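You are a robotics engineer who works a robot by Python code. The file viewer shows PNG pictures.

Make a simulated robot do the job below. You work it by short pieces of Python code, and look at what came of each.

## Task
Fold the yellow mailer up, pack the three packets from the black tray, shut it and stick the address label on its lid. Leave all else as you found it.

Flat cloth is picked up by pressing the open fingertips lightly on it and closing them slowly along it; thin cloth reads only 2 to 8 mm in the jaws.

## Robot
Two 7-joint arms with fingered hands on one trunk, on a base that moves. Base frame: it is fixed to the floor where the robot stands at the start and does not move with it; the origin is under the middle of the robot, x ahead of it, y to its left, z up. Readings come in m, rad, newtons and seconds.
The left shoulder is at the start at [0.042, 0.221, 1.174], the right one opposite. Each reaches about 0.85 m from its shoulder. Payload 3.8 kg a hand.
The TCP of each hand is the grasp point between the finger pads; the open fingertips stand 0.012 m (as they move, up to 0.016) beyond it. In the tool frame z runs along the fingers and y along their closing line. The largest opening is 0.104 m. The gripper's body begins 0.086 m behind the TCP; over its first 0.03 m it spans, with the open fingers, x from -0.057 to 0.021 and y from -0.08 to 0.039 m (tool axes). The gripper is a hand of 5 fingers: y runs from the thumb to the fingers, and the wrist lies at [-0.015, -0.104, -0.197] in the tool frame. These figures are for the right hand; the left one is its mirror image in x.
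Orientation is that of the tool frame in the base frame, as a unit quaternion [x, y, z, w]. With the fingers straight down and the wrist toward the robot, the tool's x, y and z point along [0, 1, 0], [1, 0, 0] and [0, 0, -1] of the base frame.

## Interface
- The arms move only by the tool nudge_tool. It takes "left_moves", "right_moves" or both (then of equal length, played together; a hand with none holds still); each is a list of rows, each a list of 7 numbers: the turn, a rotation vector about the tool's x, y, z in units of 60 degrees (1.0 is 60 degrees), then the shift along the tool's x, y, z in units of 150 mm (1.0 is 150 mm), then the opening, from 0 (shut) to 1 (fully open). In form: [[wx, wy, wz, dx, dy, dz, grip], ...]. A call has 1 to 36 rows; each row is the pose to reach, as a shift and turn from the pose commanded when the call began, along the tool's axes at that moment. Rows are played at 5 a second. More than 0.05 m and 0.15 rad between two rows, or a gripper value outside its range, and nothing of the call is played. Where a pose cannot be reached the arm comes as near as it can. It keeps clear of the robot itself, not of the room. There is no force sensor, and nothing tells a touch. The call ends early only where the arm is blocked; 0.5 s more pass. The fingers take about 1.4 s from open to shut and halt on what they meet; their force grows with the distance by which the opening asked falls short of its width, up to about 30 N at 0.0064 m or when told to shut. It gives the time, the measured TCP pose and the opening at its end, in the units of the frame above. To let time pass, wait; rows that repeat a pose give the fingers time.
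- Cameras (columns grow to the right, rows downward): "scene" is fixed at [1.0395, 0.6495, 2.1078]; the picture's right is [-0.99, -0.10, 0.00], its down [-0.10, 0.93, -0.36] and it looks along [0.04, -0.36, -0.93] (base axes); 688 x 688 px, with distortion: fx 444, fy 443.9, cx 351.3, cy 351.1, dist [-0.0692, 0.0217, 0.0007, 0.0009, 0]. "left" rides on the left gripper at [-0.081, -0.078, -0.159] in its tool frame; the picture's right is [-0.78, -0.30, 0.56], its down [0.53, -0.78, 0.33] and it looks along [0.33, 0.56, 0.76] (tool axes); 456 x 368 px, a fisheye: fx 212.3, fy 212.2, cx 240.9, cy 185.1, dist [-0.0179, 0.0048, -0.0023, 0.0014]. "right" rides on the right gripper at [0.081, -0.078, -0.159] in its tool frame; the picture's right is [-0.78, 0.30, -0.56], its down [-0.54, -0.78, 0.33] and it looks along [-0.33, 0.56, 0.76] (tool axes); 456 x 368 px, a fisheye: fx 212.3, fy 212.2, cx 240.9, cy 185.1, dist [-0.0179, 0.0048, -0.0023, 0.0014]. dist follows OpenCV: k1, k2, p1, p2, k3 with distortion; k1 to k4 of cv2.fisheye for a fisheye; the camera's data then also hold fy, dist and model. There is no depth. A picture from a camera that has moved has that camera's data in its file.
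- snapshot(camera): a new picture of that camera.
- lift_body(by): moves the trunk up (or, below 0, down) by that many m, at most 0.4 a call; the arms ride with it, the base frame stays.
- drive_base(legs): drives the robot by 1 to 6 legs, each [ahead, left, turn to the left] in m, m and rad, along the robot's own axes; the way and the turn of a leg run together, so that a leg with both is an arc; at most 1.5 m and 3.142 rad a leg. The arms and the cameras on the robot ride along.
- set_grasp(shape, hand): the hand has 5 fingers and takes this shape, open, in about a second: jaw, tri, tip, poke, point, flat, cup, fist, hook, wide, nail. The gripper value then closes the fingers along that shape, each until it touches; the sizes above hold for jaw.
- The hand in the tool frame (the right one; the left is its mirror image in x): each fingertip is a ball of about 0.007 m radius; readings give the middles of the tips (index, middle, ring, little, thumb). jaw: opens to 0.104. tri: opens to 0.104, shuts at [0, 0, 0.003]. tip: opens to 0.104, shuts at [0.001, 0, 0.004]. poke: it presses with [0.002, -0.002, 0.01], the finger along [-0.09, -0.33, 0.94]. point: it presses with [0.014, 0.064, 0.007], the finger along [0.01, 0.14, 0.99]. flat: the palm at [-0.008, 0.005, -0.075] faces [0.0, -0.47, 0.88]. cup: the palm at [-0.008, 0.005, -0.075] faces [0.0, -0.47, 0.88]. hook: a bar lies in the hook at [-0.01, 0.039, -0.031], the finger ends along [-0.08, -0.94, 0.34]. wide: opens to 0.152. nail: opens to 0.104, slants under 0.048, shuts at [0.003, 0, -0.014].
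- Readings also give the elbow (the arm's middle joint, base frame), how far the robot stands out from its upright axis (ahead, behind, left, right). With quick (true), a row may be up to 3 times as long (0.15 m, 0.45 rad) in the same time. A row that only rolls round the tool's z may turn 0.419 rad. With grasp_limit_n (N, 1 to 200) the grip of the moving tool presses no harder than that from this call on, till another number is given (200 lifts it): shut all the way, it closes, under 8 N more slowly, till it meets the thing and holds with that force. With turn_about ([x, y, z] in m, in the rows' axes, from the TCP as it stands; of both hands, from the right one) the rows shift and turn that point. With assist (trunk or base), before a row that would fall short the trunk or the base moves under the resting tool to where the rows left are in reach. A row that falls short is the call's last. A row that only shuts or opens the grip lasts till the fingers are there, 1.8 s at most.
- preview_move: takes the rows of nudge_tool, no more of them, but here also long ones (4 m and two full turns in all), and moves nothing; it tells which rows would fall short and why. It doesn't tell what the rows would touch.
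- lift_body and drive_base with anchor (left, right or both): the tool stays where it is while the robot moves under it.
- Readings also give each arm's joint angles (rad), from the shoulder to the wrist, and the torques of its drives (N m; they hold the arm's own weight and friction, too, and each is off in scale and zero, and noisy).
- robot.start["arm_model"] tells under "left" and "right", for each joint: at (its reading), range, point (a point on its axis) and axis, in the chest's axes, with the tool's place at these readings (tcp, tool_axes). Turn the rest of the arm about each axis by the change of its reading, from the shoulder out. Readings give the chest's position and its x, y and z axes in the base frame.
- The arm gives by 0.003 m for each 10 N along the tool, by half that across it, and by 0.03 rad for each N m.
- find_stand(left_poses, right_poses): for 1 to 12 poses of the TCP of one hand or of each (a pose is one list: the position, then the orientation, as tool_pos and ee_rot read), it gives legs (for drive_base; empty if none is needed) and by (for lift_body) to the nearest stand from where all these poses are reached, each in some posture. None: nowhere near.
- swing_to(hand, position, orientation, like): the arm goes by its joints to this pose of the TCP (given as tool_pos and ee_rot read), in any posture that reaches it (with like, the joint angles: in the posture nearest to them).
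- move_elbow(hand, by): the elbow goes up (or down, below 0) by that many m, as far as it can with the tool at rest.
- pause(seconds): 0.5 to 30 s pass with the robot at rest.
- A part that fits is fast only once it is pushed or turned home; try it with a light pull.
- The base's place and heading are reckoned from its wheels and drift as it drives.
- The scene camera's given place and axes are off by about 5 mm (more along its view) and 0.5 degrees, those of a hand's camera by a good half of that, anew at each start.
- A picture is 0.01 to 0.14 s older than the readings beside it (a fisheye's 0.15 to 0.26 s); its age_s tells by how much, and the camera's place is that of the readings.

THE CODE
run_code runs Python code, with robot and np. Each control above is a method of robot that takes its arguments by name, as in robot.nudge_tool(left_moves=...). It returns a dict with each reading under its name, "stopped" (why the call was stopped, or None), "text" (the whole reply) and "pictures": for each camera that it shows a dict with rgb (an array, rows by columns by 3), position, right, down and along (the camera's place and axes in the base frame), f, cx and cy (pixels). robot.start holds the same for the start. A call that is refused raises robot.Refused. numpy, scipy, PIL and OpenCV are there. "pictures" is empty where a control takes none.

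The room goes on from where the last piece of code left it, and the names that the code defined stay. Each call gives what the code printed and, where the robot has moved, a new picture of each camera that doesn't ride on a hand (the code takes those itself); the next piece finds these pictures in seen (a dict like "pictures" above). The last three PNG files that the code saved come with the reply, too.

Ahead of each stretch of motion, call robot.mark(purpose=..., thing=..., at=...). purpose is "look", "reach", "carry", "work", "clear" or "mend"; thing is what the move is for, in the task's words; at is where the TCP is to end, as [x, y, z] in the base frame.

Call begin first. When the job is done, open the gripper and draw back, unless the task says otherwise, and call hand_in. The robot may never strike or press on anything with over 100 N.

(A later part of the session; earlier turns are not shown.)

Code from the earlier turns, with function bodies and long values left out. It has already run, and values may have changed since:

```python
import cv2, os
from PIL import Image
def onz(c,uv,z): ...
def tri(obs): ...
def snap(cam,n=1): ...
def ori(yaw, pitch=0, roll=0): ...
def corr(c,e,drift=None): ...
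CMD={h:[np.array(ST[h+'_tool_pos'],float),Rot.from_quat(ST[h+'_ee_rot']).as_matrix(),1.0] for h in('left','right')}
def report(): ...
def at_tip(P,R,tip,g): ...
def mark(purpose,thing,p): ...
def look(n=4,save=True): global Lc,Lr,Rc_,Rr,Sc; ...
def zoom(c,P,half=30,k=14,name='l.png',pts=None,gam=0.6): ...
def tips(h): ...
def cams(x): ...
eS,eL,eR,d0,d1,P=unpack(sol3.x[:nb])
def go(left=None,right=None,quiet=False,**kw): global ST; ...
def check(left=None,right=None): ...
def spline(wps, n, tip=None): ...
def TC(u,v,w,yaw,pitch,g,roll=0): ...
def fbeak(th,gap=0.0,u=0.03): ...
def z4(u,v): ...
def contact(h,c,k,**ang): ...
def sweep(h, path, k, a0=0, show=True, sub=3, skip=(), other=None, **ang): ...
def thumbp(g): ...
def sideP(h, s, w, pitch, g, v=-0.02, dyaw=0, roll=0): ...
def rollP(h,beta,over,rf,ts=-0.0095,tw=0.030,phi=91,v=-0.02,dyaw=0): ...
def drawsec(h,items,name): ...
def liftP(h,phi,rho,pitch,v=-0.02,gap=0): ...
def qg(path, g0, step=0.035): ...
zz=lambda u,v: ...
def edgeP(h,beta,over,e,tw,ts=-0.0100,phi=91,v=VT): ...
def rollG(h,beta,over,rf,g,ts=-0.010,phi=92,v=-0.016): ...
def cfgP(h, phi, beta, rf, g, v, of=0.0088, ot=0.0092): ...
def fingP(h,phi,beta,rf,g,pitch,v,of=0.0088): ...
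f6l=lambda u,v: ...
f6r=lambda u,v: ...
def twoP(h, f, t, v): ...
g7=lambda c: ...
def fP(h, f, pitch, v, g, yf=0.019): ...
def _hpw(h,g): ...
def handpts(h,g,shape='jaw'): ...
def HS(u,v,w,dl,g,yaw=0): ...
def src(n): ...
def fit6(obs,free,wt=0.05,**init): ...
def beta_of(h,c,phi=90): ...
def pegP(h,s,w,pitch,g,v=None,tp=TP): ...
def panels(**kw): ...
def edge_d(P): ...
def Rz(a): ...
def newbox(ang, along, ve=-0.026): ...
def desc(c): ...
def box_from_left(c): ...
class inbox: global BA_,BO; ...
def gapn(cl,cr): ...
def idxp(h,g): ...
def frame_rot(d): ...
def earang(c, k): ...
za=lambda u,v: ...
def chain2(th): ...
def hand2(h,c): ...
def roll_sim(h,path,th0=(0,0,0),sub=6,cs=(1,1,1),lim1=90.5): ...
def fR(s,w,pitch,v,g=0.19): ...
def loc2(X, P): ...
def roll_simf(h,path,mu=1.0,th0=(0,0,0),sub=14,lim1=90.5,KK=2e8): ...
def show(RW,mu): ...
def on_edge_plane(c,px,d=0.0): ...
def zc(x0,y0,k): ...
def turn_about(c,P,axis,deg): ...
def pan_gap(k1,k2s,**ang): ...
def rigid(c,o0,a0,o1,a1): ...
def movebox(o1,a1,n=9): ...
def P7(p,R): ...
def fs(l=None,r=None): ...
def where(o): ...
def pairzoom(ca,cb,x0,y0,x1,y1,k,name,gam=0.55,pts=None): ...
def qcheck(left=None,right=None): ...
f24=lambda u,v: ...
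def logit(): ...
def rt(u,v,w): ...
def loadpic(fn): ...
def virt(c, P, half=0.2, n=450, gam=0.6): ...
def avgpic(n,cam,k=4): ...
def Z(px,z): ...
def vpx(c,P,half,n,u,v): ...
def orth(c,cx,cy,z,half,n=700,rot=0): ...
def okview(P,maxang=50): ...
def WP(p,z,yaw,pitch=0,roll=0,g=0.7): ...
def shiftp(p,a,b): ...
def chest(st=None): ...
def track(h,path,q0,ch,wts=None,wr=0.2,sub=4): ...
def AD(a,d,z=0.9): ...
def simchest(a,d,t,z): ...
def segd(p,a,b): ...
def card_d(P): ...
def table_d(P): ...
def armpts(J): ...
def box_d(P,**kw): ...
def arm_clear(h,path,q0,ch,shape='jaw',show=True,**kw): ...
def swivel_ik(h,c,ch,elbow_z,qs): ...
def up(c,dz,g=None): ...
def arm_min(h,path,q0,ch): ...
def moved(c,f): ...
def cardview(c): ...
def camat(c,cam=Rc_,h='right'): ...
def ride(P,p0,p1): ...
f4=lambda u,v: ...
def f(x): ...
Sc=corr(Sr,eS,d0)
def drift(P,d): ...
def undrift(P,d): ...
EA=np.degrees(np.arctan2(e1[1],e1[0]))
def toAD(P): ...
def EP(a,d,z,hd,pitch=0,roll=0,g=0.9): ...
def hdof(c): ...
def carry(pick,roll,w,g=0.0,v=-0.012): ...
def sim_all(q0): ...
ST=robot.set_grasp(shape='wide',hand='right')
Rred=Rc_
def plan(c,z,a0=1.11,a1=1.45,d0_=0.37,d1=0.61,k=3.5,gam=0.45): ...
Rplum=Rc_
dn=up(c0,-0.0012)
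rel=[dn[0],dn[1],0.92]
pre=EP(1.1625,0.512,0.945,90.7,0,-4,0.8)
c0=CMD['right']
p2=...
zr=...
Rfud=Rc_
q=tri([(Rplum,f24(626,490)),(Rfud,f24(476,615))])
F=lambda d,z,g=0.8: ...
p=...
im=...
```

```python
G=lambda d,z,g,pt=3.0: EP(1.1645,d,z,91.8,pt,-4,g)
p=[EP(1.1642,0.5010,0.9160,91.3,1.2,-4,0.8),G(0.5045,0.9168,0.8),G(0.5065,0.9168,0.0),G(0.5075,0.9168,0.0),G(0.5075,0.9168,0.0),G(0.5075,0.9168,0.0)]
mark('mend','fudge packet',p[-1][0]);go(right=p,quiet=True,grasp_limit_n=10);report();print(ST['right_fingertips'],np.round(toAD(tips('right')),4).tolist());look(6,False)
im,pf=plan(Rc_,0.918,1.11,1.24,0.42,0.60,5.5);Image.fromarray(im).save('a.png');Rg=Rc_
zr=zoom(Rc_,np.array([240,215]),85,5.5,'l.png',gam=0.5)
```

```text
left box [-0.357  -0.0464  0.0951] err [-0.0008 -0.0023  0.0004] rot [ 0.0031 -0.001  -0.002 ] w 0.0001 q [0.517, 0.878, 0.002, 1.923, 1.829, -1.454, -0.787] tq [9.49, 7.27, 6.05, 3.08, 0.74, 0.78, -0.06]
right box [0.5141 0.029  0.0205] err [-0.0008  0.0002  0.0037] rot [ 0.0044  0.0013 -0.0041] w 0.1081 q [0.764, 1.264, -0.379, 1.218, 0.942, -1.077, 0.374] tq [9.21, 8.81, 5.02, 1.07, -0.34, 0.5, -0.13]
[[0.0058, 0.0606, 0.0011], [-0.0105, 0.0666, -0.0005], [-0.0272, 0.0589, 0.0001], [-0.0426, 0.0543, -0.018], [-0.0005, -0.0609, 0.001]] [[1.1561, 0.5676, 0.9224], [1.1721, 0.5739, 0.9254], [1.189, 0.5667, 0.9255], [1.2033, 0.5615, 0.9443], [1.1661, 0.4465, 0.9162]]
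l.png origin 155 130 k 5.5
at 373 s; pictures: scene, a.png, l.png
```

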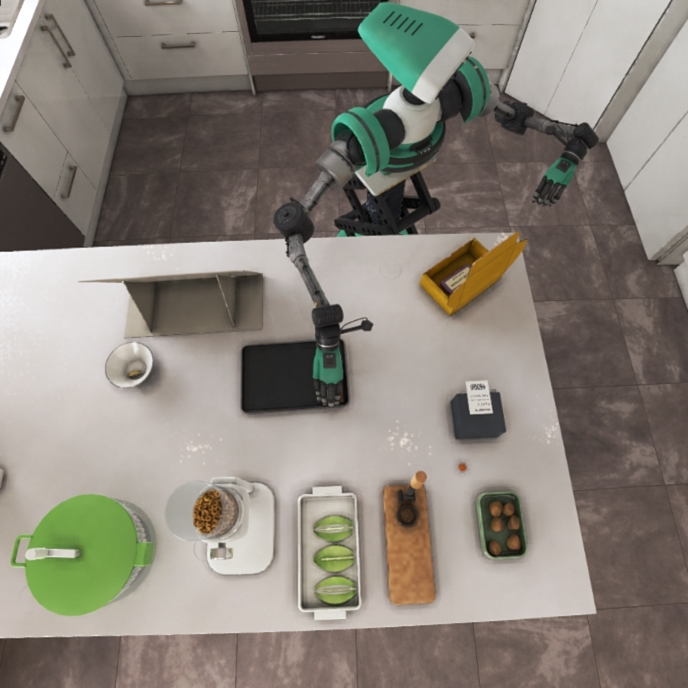

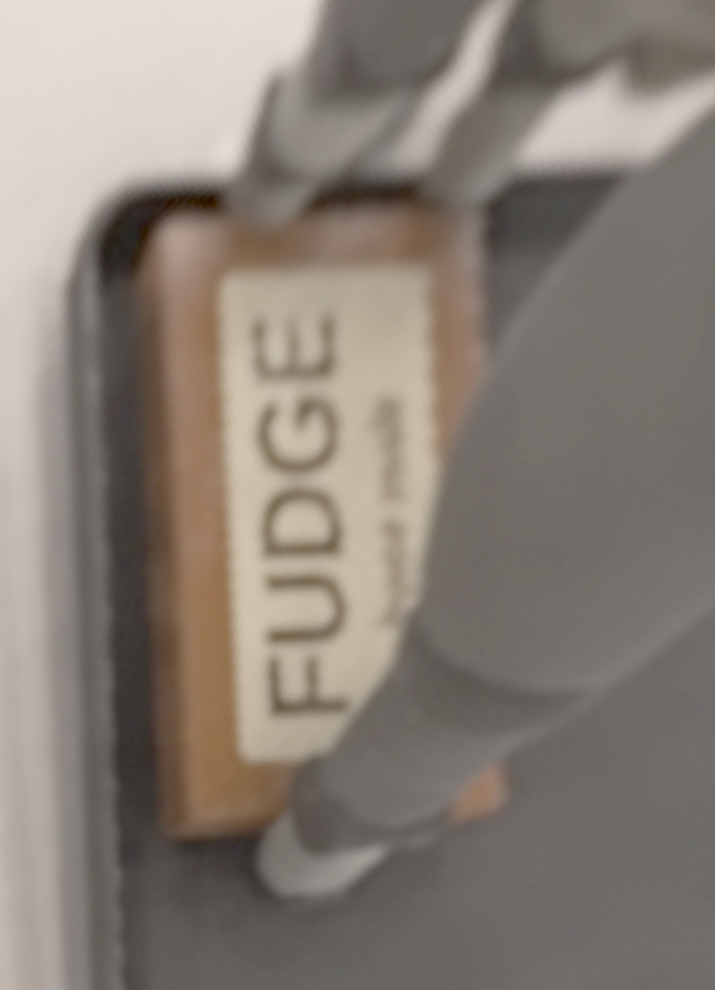

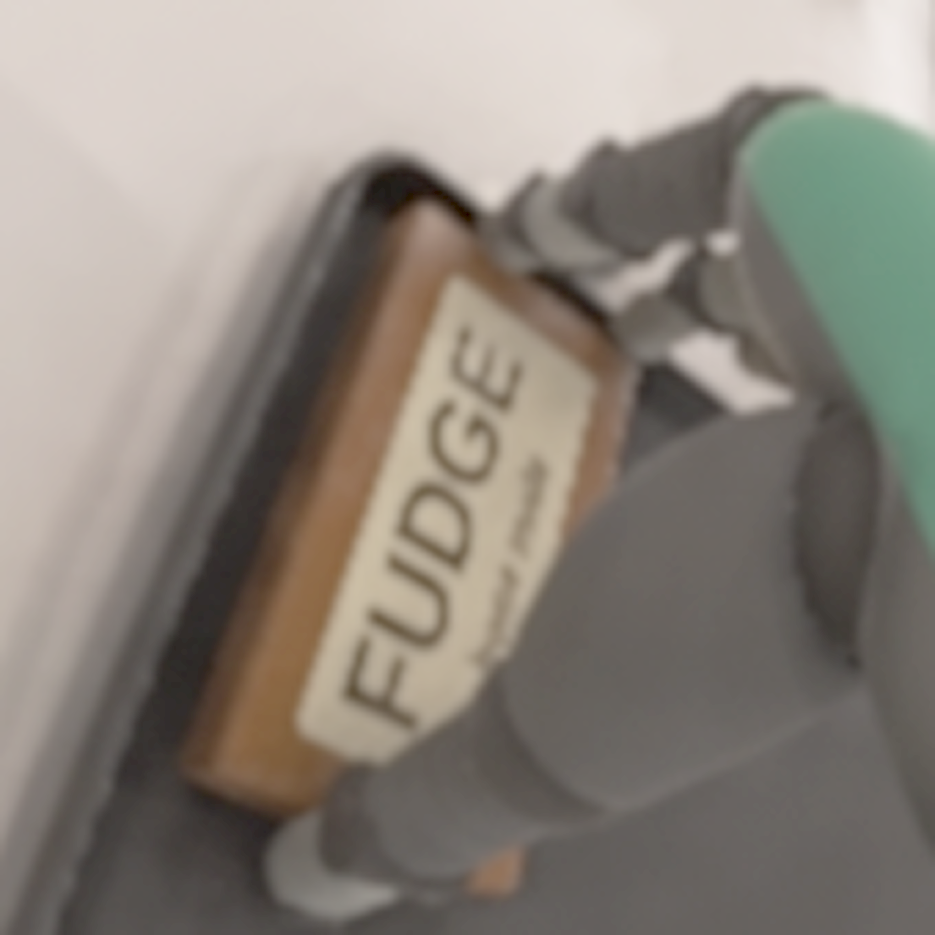

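```python
c0=CMD['right']
p=[up(c0,0.003),up(c0,0.006),up(c0,0.009),up(c0,0.012)]
mark('carry','fudge packet',p[-1][0]);go(right=p,quiet=True);report();print(ST['right_fingertips'],np.round(toAD(tips('right')),4).tolist());look(6,False)
pairzoom(Rg,Rc_,165,135,305,315,5,'r.png',gam=0.5)
im,pf=plan(Rc_,0.918,1.11,1.24,0.42,0.60,5.5);Image.fromarray(im).save('a.png')
```

```text
left box [-0.3544 -0.044   0.0944] err [ 0.0018  0.0001 -0.0003] rot [ 0.0028 -0.0012 -0.0001] w 0.0001 q [0.518, 0.878, 0.002, 1.923, 1.829, -1.454, -0.787] tq [9.61, 7.56, 6.21, 3.5, 0.76, 0.73, 0.02]
right box [0.5151 0.0285 0.029 ] err [ 0.0001 -0.0002  0.0002] rot [-0.0004  0.005  -0.0043] w 0.0998 q [0.791, 1.264, -0.377, 1.216, 0.942, -1.108, 0.36] tq [11.87, 10.33, 6.94, 2.06, -0.37, 0.85, -0.04]
[[0.0066, 0.0525, 0.0049], [-0.0115, 0.0611, 0.0022], [-0.0281, 0.0544, 0.0], [-0.0425, 0.0536, -0.0168], [0.0001, -0.0506, 0.0041]] [[1.1568, 0.5599, 0.9263], [1.1745, 0.5688, 0.9306], [1.1911, 0.5624, 0.9335], [1.2044, 0.5612, 0.9512], [1.1664, 0.4571, 0.9224]]
at 375 s; pictures: scene, r.png, a.png
```

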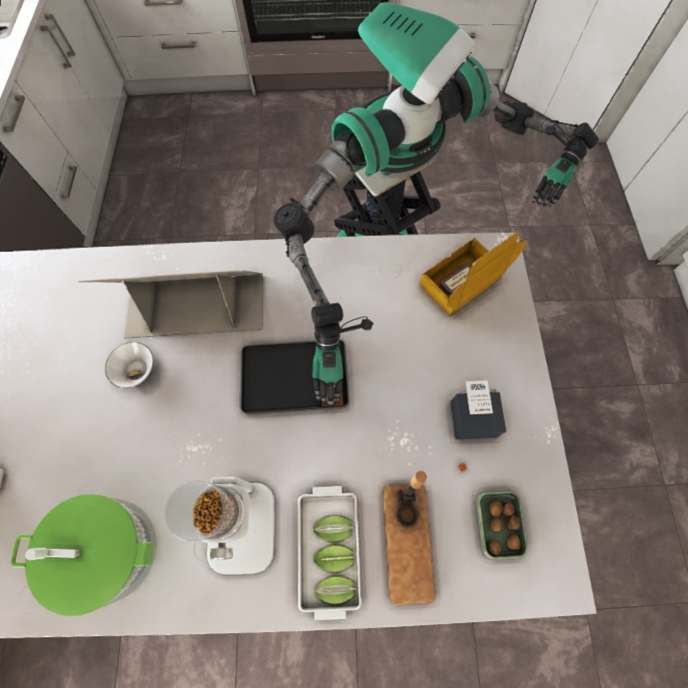

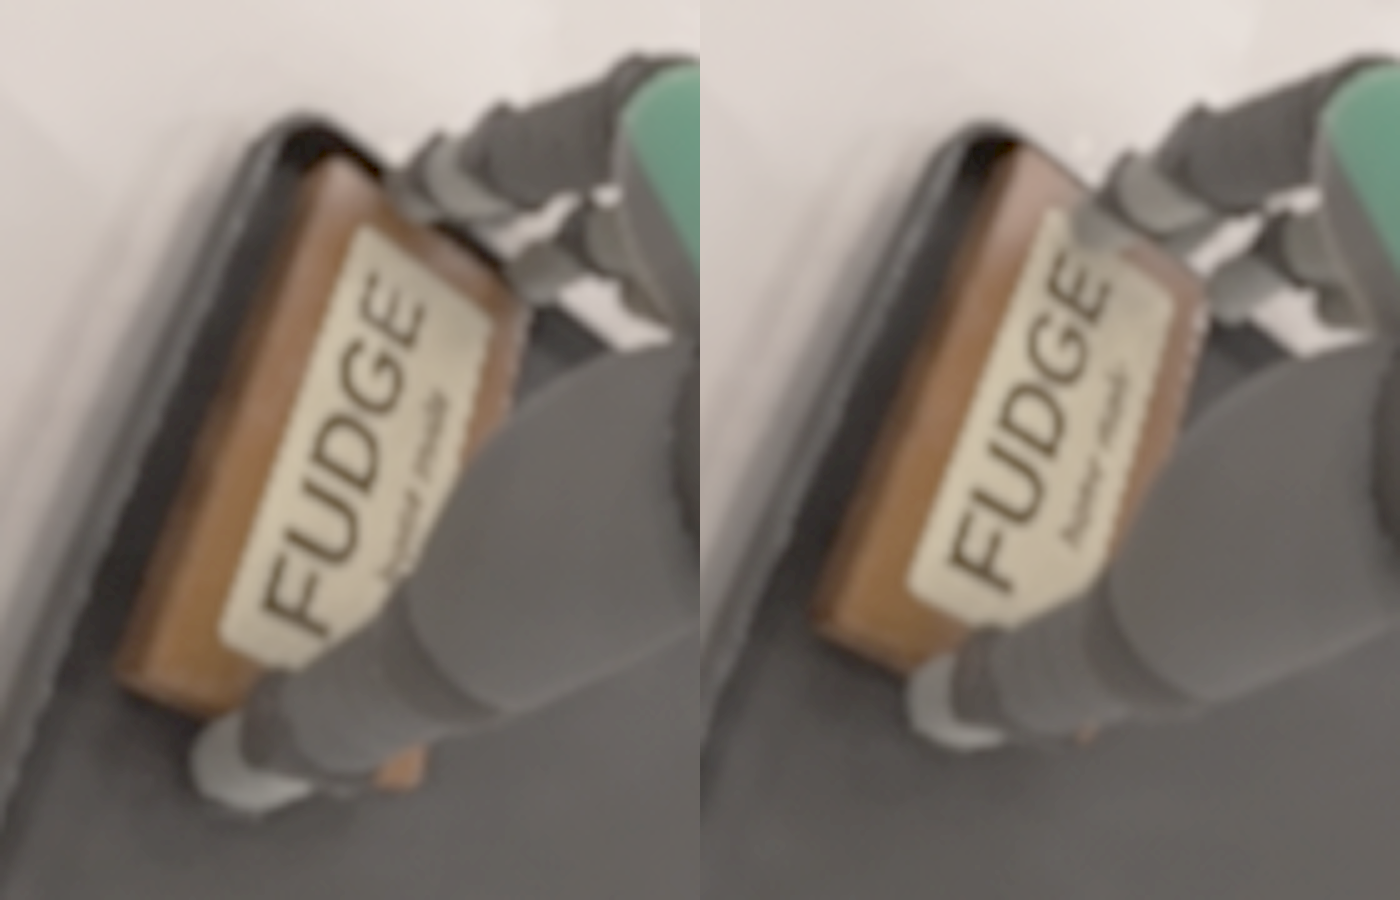

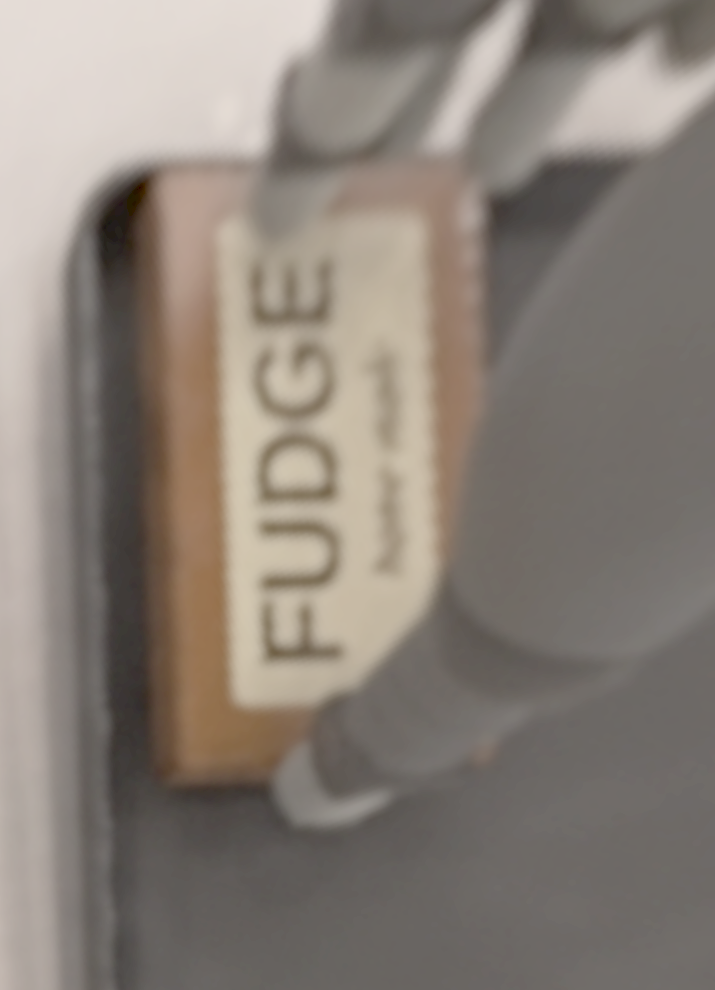

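```python
look(3,False)
import inspect
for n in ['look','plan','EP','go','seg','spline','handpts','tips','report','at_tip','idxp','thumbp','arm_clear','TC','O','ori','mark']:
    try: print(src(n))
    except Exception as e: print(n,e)
from PIL import Image
Image.fromarray(Rc_['rgb']).resize((912,736)).save('r.png')
Image.fromarray(Sc['rgb']).resize((1032,1032)).save('s.png')
```

```text
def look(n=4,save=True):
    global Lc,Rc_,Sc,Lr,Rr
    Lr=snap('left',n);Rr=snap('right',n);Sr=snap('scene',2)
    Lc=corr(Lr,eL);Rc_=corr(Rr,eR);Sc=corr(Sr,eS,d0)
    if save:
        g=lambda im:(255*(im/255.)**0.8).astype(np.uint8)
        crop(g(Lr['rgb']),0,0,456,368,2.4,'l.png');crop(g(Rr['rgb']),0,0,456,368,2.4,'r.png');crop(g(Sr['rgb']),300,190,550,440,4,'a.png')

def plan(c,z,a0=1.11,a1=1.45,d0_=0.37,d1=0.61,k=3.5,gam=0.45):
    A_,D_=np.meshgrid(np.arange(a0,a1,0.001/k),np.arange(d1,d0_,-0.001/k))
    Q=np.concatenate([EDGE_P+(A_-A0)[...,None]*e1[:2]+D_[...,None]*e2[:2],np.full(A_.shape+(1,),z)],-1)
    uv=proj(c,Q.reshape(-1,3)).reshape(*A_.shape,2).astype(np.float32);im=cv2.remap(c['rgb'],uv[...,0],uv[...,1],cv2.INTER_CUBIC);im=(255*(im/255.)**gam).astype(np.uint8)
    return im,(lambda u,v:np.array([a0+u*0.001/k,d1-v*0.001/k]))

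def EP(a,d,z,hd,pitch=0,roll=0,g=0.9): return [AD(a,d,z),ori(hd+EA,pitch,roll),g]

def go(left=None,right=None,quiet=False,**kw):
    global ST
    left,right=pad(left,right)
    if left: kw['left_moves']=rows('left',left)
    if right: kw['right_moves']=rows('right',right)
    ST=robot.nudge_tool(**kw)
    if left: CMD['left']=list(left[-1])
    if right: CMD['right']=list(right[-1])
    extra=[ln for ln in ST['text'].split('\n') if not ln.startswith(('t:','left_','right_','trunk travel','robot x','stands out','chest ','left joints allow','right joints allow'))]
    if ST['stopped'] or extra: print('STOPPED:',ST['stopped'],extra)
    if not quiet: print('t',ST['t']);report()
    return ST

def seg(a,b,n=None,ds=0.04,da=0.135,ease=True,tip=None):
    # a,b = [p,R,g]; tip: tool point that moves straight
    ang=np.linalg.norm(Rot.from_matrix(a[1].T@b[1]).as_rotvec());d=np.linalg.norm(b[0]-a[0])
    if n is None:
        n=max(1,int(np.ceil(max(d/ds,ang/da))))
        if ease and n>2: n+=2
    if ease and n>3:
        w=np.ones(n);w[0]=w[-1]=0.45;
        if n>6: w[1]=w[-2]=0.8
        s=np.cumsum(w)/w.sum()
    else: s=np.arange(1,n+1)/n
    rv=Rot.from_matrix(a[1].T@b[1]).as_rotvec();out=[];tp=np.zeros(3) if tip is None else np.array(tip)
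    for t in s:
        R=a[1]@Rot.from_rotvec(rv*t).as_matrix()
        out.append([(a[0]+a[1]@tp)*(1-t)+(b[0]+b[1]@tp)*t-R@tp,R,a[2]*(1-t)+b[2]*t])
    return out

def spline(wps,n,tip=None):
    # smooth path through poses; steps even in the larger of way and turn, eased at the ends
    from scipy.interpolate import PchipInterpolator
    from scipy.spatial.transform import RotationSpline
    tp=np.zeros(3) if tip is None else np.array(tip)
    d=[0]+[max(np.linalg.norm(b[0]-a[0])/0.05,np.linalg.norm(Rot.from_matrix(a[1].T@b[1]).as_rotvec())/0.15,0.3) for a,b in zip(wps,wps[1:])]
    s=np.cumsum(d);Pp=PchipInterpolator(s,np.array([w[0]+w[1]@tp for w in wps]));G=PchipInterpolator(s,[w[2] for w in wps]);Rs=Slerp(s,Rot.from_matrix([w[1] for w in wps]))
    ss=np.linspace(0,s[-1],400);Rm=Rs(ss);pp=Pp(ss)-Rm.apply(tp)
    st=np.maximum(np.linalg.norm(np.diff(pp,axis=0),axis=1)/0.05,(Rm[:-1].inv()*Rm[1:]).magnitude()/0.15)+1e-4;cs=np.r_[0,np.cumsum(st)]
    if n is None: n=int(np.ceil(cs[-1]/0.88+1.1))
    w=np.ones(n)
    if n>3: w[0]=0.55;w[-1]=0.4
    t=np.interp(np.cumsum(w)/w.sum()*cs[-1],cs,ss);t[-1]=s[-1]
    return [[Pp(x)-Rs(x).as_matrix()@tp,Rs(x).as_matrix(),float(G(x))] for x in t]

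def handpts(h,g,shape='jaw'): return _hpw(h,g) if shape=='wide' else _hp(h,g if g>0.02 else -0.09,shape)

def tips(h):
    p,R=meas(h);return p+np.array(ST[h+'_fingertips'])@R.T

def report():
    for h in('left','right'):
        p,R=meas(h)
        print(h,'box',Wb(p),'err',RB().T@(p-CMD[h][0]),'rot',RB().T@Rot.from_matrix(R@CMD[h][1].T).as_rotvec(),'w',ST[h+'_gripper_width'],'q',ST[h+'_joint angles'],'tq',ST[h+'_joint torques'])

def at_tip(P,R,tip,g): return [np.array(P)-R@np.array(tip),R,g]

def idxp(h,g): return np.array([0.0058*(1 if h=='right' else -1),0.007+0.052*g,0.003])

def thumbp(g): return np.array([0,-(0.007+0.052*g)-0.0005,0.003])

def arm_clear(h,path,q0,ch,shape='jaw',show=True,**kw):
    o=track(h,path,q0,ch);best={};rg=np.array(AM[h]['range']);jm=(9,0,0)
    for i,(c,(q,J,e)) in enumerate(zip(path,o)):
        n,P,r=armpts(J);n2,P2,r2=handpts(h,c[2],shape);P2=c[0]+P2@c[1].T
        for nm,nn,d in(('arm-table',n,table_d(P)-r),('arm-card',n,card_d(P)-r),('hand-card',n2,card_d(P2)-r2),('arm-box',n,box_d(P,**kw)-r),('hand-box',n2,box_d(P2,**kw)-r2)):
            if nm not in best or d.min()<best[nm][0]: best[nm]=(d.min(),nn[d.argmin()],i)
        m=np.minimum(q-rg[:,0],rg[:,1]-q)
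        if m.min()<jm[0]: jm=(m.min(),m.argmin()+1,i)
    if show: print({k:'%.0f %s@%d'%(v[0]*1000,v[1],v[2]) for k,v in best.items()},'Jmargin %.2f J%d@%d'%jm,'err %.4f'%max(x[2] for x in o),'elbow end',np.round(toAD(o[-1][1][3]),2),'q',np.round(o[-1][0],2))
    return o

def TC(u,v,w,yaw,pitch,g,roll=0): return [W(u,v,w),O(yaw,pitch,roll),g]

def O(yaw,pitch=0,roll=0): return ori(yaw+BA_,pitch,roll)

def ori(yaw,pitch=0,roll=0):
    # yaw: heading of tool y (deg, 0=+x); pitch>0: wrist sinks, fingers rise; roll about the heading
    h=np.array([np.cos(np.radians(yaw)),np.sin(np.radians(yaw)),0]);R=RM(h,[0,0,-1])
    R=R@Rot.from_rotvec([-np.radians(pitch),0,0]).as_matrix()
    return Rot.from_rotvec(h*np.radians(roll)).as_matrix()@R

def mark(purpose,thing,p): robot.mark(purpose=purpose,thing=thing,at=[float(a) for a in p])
at 378 s; pictures: r.png, s.png
```

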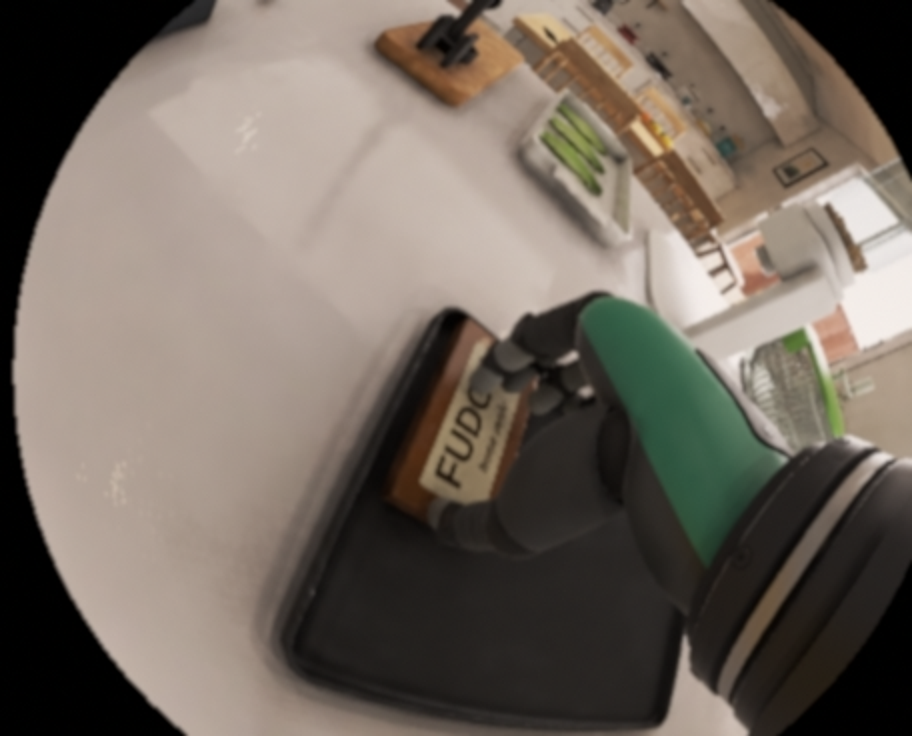

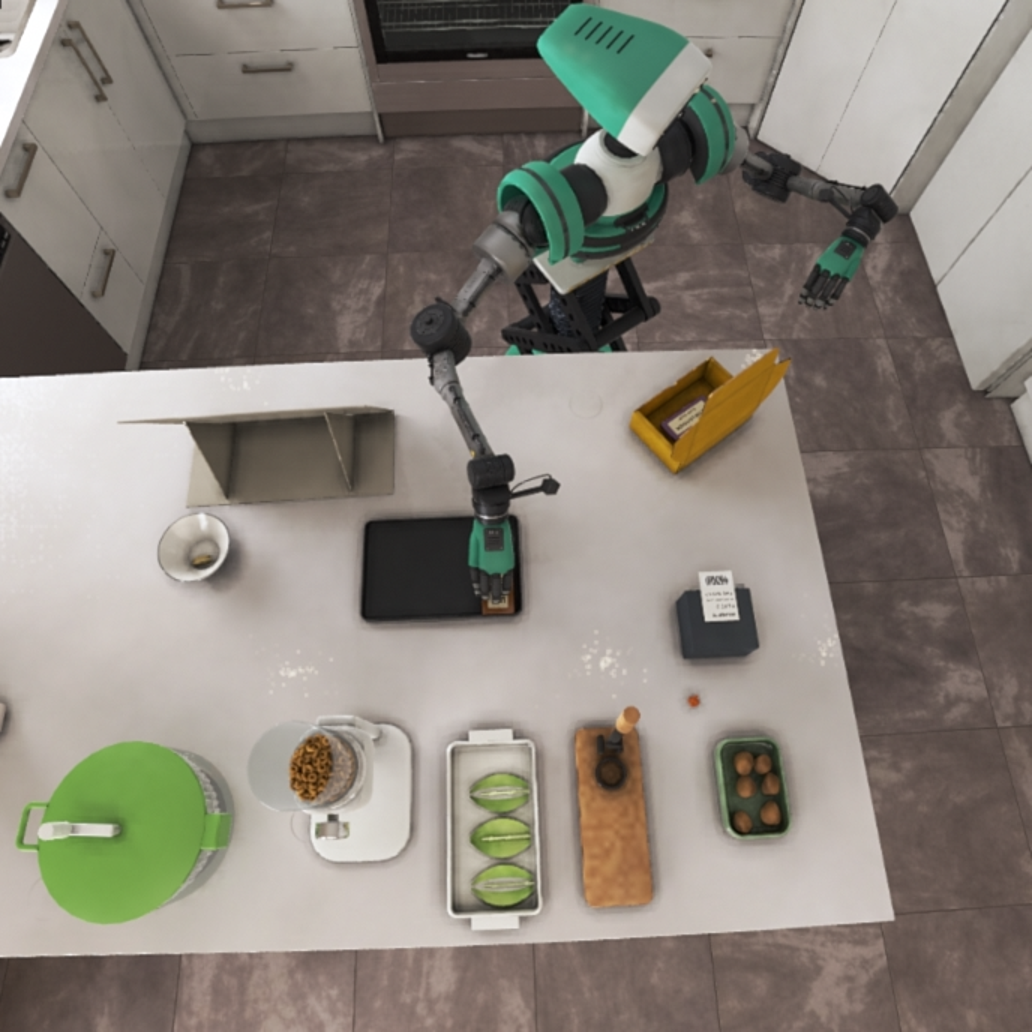

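```python
report()
print(np.round([toAD(t) for t in tips('right')],4))
print(np.round(ST['right_fingertips'],4))
im,cv=plan(Rc_,0.918,1.11,1.24,0.42,0.60,5.5)
Image.fromarray(im).save('a.png')
im,cv2_=plan(Sc,0.916,1.09,1.45,0.35,0.61,3,0.6)
Image.fromarray(im).save('b.png')
f=zoom(Rc_,(235,205),70,7,'c.png',[],0.5)
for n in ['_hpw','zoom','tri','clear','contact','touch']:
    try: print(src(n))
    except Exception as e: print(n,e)
```

```text
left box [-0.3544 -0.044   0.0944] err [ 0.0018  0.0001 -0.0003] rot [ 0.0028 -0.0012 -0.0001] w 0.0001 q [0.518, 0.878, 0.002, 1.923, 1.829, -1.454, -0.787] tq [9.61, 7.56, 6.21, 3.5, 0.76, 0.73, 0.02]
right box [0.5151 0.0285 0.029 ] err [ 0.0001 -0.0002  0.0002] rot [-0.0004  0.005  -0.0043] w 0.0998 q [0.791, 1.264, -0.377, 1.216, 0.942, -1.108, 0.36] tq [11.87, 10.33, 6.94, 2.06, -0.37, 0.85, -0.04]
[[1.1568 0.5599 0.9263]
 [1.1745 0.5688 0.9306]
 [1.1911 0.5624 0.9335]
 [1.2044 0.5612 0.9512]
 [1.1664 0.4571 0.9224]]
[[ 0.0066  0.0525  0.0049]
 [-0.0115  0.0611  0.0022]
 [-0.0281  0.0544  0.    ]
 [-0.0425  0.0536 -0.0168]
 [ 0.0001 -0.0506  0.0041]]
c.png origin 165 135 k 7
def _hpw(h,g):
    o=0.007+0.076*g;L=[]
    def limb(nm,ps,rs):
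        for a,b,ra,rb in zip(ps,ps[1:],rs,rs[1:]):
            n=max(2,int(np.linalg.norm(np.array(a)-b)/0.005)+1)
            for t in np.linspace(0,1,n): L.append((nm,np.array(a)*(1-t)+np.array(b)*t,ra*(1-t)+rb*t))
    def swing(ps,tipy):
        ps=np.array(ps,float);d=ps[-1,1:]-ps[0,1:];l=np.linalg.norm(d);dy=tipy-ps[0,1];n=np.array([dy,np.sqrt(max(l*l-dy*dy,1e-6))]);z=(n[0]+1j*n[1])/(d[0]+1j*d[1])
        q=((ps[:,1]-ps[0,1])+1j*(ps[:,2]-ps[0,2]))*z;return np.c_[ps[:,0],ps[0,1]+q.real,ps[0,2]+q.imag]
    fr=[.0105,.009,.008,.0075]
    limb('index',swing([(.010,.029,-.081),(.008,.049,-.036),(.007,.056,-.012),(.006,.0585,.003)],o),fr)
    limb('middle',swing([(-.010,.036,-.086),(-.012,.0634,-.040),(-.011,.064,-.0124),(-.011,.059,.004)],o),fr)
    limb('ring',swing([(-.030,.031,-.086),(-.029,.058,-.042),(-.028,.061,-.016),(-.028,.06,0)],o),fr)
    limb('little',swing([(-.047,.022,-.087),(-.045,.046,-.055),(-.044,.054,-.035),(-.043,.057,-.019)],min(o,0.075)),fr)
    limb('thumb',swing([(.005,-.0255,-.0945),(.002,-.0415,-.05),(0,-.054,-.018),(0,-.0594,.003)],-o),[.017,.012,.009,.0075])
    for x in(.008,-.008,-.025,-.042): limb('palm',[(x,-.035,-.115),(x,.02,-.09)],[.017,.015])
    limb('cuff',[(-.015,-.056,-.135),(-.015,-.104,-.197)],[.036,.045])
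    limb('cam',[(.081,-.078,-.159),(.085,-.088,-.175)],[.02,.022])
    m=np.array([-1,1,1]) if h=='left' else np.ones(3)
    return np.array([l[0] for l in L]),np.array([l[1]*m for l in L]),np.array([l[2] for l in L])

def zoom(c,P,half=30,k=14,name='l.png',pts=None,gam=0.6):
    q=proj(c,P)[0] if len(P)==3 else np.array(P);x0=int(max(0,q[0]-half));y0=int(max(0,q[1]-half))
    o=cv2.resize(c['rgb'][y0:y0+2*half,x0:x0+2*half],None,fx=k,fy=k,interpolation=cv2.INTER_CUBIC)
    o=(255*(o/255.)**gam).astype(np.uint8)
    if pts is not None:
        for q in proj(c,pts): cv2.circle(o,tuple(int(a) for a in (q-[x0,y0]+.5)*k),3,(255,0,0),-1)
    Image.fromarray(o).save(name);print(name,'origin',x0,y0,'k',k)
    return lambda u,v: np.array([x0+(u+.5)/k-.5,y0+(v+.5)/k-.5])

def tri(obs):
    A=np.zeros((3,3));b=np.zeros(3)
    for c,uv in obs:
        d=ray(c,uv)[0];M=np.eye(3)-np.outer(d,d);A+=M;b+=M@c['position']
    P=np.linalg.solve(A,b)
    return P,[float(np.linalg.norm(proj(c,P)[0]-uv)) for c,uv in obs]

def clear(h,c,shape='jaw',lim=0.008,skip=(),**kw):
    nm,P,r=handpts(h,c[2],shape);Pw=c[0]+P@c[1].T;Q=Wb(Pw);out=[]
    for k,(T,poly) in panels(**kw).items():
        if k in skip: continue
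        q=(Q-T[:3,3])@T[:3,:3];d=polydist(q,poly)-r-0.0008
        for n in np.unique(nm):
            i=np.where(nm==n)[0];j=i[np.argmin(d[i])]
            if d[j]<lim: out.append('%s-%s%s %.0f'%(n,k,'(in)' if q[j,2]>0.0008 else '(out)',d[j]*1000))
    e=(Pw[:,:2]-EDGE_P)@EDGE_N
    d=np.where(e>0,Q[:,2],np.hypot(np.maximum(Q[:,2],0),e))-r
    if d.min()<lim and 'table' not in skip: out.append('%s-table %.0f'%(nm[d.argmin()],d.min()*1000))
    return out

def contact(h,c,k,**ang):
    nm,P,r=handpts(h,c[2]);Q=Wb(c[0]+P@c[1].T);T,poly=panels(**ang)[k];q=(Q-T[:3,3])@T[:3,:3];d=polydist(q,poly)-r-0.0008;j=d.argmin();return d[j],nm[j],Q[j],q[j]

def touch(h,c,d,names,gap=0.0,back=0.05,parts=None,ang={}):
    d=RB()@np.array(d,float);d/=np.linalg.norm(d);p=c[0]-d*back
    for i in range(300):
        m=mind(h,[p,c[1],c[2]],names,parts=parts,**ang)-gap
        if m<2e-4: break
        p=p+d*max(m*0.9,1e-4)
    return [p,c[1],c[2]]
at 378 s; pictures: a.png, b.png, c.png
```

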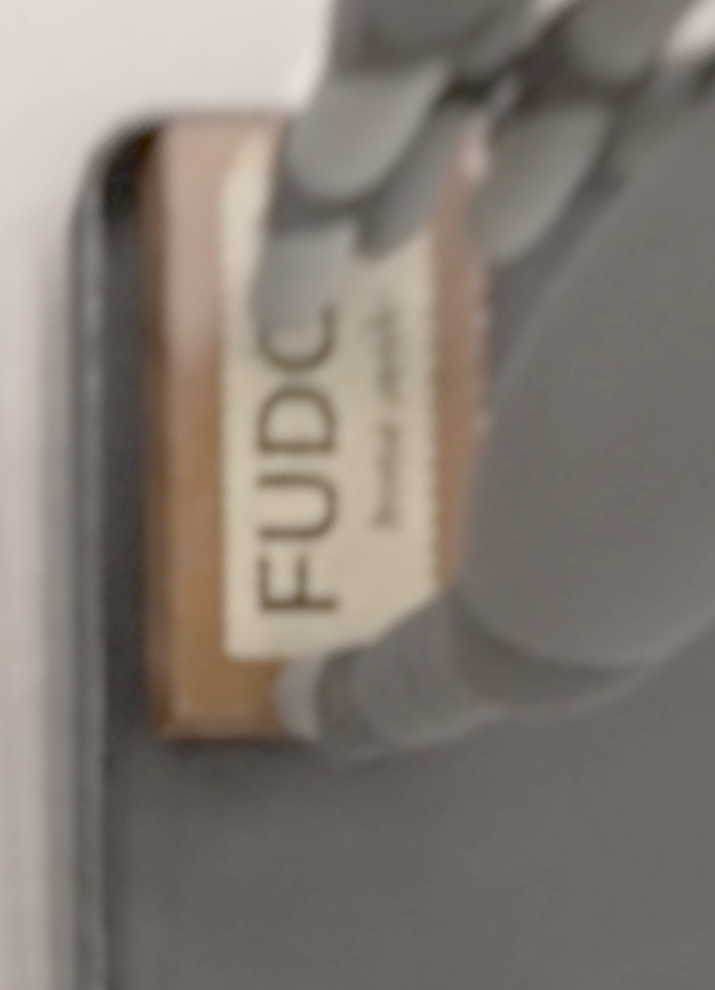

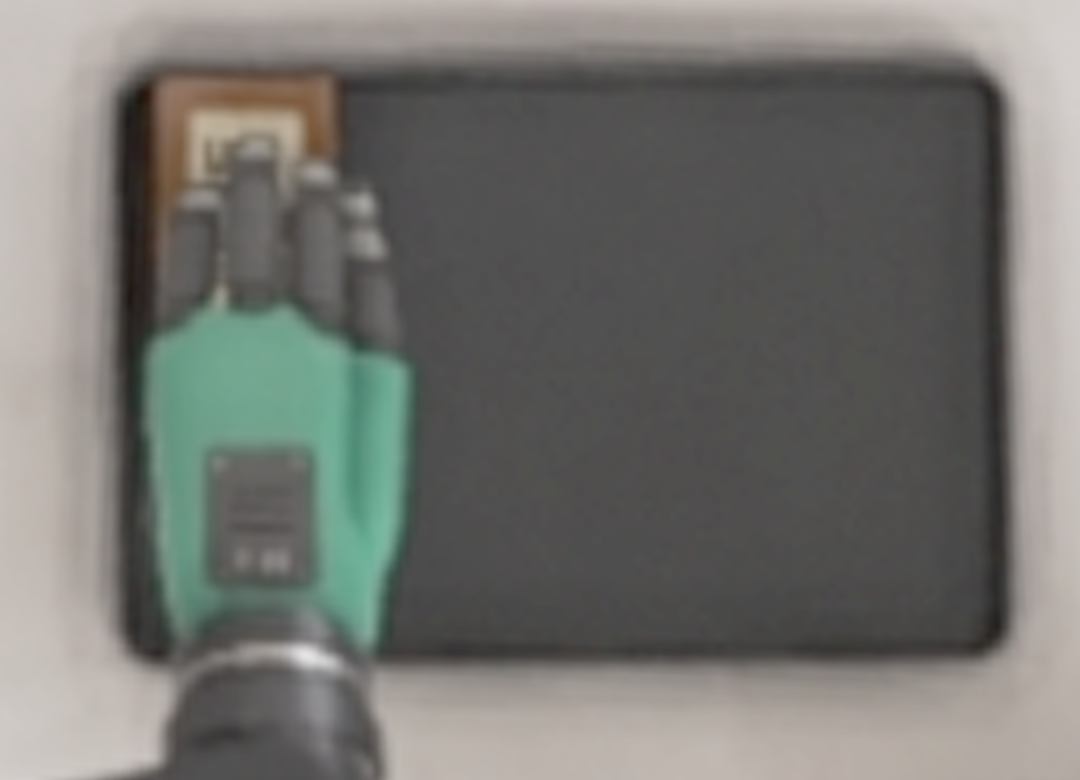

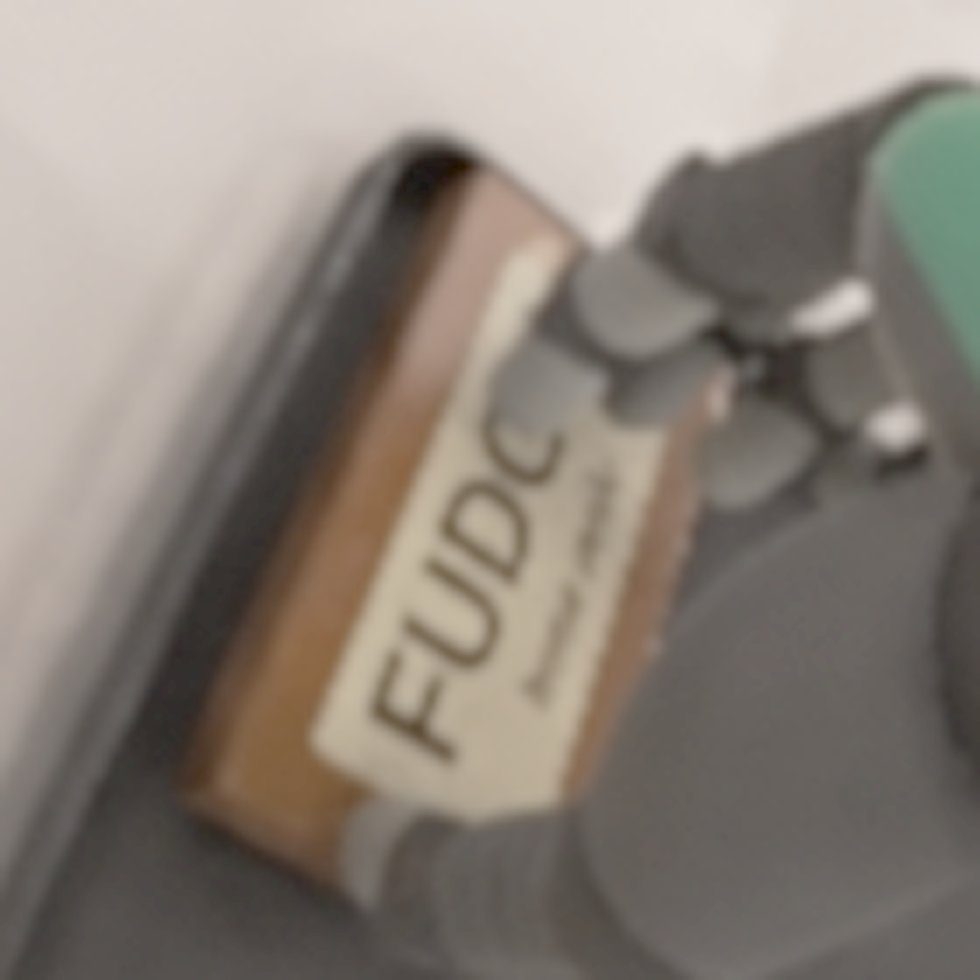

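```python
c=CMD['right']
path=[EP(1.1645,0.5075,0.9335,91.5,3,-3.5,0.68),EP(1.1648,0.508,0.935,91,3.5,-3,0.93),EP(1.165,0.509,0.932,90.5,4,-2,0.93),EP(1.165,0.510,0.925,90,4.7,-1.5,0.93),EP(1.165,0.510,0.920,90,5,-1,0.93)]
mark('mend','fudge packet',path[-1][0])
go(right=path)
print(np.round([toAD(t) for t in tips('right')],4))
print(np.round(ST['right_fingertips'],4))
look(3,False)
T=tips('right')
im,cv=plan(Rc_,0.918,1.11,1.24,0.40,0.61,4.7)
Image.fromarray(im).save('a.png')
im,cv2_=plan(Sc,0.916,1.09,1.45,0.35,0.63,3,0.6)
Image.fromarray(im).save('b.png')
f=zoom(Rc_,(235,205),80,6,'c.png',T,0.5)
```

```text
t 379.1
left box [-0.3542 -0.0439  0.0943] err [ 0.002   0.0002 -0.0004] rot [ 0.0028 -0.0012 -0.0001] w 0.0001 q [0.513, 0.876, 0.0, 1.922, 1.827, -1.454, -0.791] tq [10.17, 7.74, 5.85, 3.33, 0.74, 0.7, -0.02]
right box [0.5163 0.029  0.02  ] err [-0.0005 -0.0015  0.    ] rot [ 0.0007 -0.0054 -0.002 ] w 0.1413 q [0.723, 1.295, -0.38, 1.234, 0.972, -1.016, 0.438] tq [10.32, 11.09, 6.95, 2.18, -0.24, 0.81, 0.01]
[[1.1593 0.5846 0.9364]
 [1.1762 0.5861 0.9354]
 [1.1913 0.5848 0.9401]
 [1.209  0.5786 0.961 ]
 [1.1652 0.4292 0.9222]]
[[ 0.006   0.0773 -0.0096]
 [-0.0109  0.0787 -0.0081]
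 [-0.0261  0.0778 -0.0125]
 [-0.0443  0.0735 -0.0335]
 [ 0.     -0.0788 -0.0094]]
c.png origin 155 125 k 6
at 379 s; pictures: scene, a.png, b.png, c.png
```

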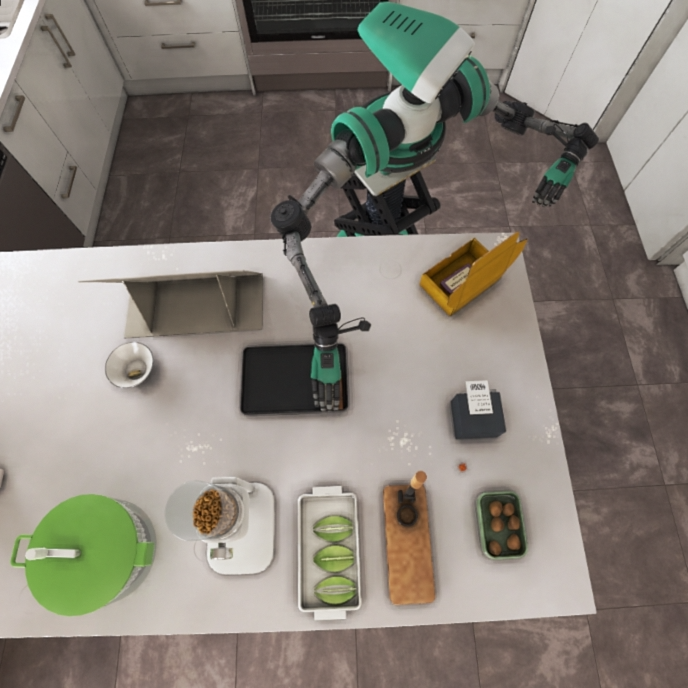

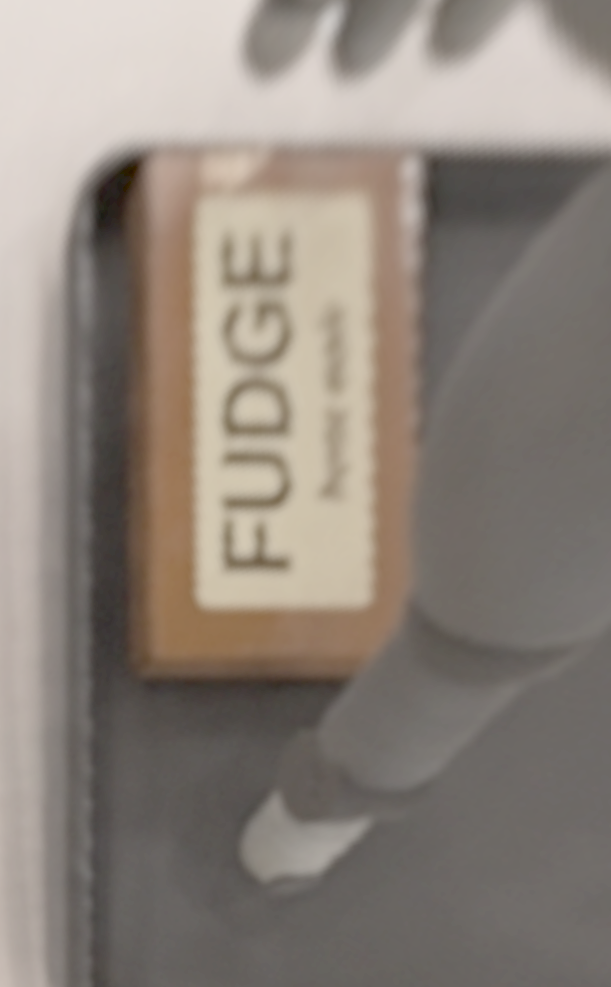

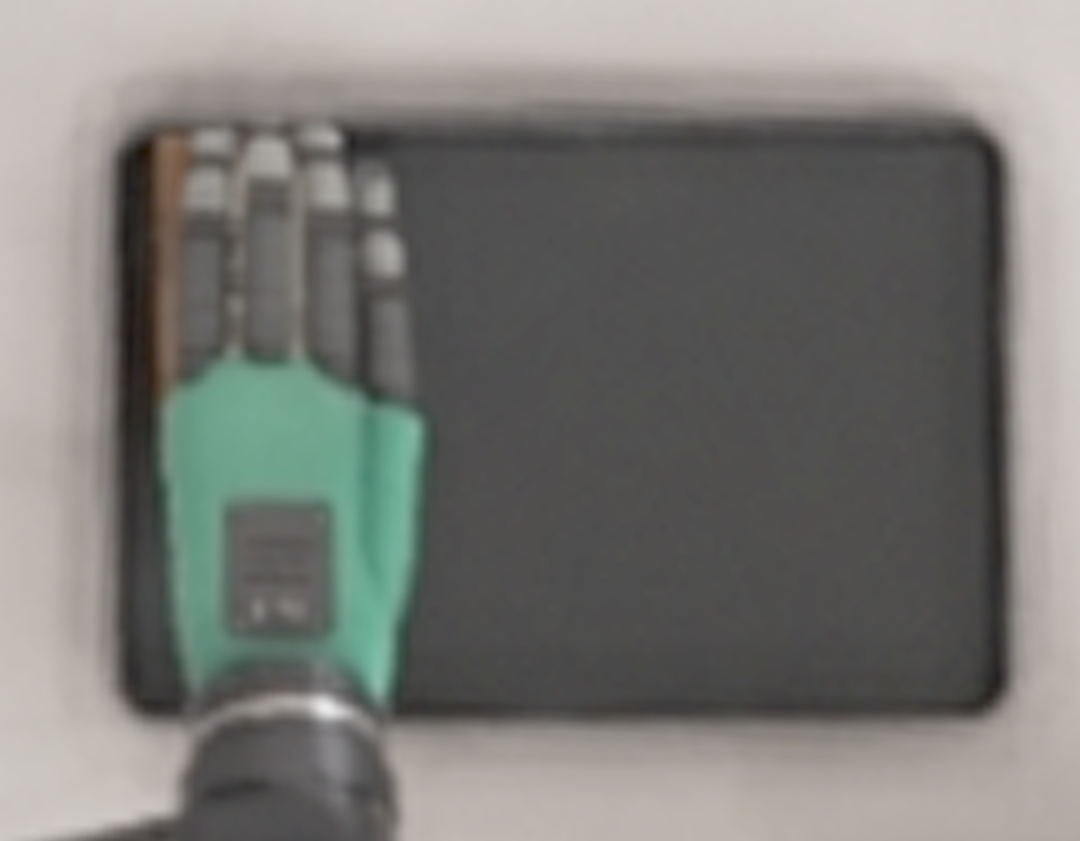

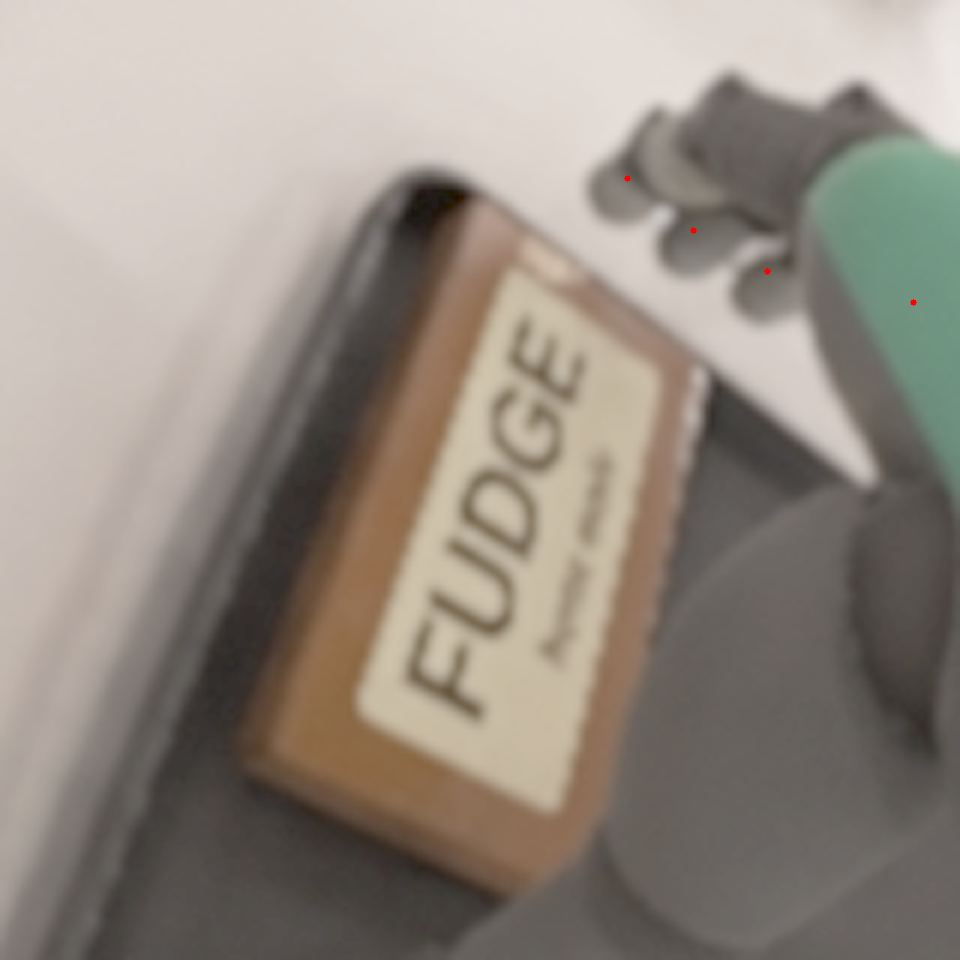

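```python
def wz(o): return np.interp(o,[0.040,0.048,0.0525,0.061,0.070,0.078,0.083],[0.0066,0.0056,0.0049,0.0022,-0.0032,-0.0089,-0.013])
def wpose(a,dth,zth,zf,g,hd=90,roll=-1):
    o=0.007+0.076*g;th=np.array([0,-o-0.0008,wz(o)-0.0006]);fi=np.array([-0.002,o,wz(o)])
    v=fi-th;pit=np.degrees(np.arcsin((zf-zth)/np.hypot(v[1],v[2]))+np.arctan2(v[2],v[1]))
    return at_tip(AD(a,dth,zth),ori(hd+EA,pit,roll),th,g)
path=[wpose(1.166,0.432,0.920,0.935,0.83),wpose(1.166,0.435,0.916,0.931,0.74),wpose(1.166,0.436,0.9105,0.925,0.73)]
for g in(0.70,0.66,0.62,0.58,0.55): path.append(wpose(1.166,0.436,0.910,0.9245,g))
for c in path: print(np.round(toAD(c[0]),4),desc(c) if 0 else '',c[2])
mark('mend','fudge packet',path[-1][0])
go(right=path)
print(np.round([toAD(t) for t in tips('right')],4))
print(np.round(ST['right_fingertips'],4))
look(3,False)
T=tips('right')
im,cv=plan(Rc_,0.918,1.11,1.24,0.40,0.61,4.7)
Image.fromarray(im).save('a.png')
im,cv2_=plan(Sc,0.916,1.09,1.45,0.35,0.63,3,0.6)
Image.fromarray(im).save('b.png')
f=zoom(Rc_,(235,205),80,6,'c.png',T,0.5)
```

```text
[1.1659 0.5029 0.924 ]  0.83
[1.1659 0.4985 0.9241]  0.74
[1.1659 0.4987 0.9188]  0.73
[1.1658 0.4963 0.9194]  0.7
[1.1658 0.4931 0.9204]  0.66
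[1.1658 0.4899 0.9213]  0.62
[1.1658 0.4867 0.9221]  0.58
[1.1658 0.4843 0.9224]  0.55
t 381.2
left box [-0.3544 -0.0441  0.0943] err [ 0.0017  0.     -0.0004] rot [ 0.0028 -0.0012 -0.0001] w 0.0001 q [0.513, 0.876, 0.0, 1.922, 1.827, -1.454, -0.791] tq [9.97, 7.59, 6.05, 3.43, 0.74, 0.73, 0.06]
right box [0.5008 0.0091 0.0219] err [-0.0018  0.     -0.0005] rot [-0.0003  0.0005 -0.0022] w 0.0863 q [0.447, 1.55, -0.38, 1.452, 1.061, -0.819, 0.702] tq [8.44, 12.16, 7.29, -0.07, -0.37, 0.58, -0.04]
[[1.159  0.5302 0.9234]
 [1.1752 0.5319 0.9254]
 [1.1911 0.5324 0.9295]
 [1.2073 0.5304 0.9447]
 [1.1647 0.4344 0.9109]]
[[ 0.0054  0.0466  0.0056]
 [-0.0109  0.0486  0.0042]
 [-0.0268  0.0497  0.0005]
 [-0.0433  0.0501 -0.0146]
 [-0.0003 -0.05    0.0034]]
c.png origin 155 125 k 6
at 381 s; pictures: scene, a.png, b.png, c.png
```

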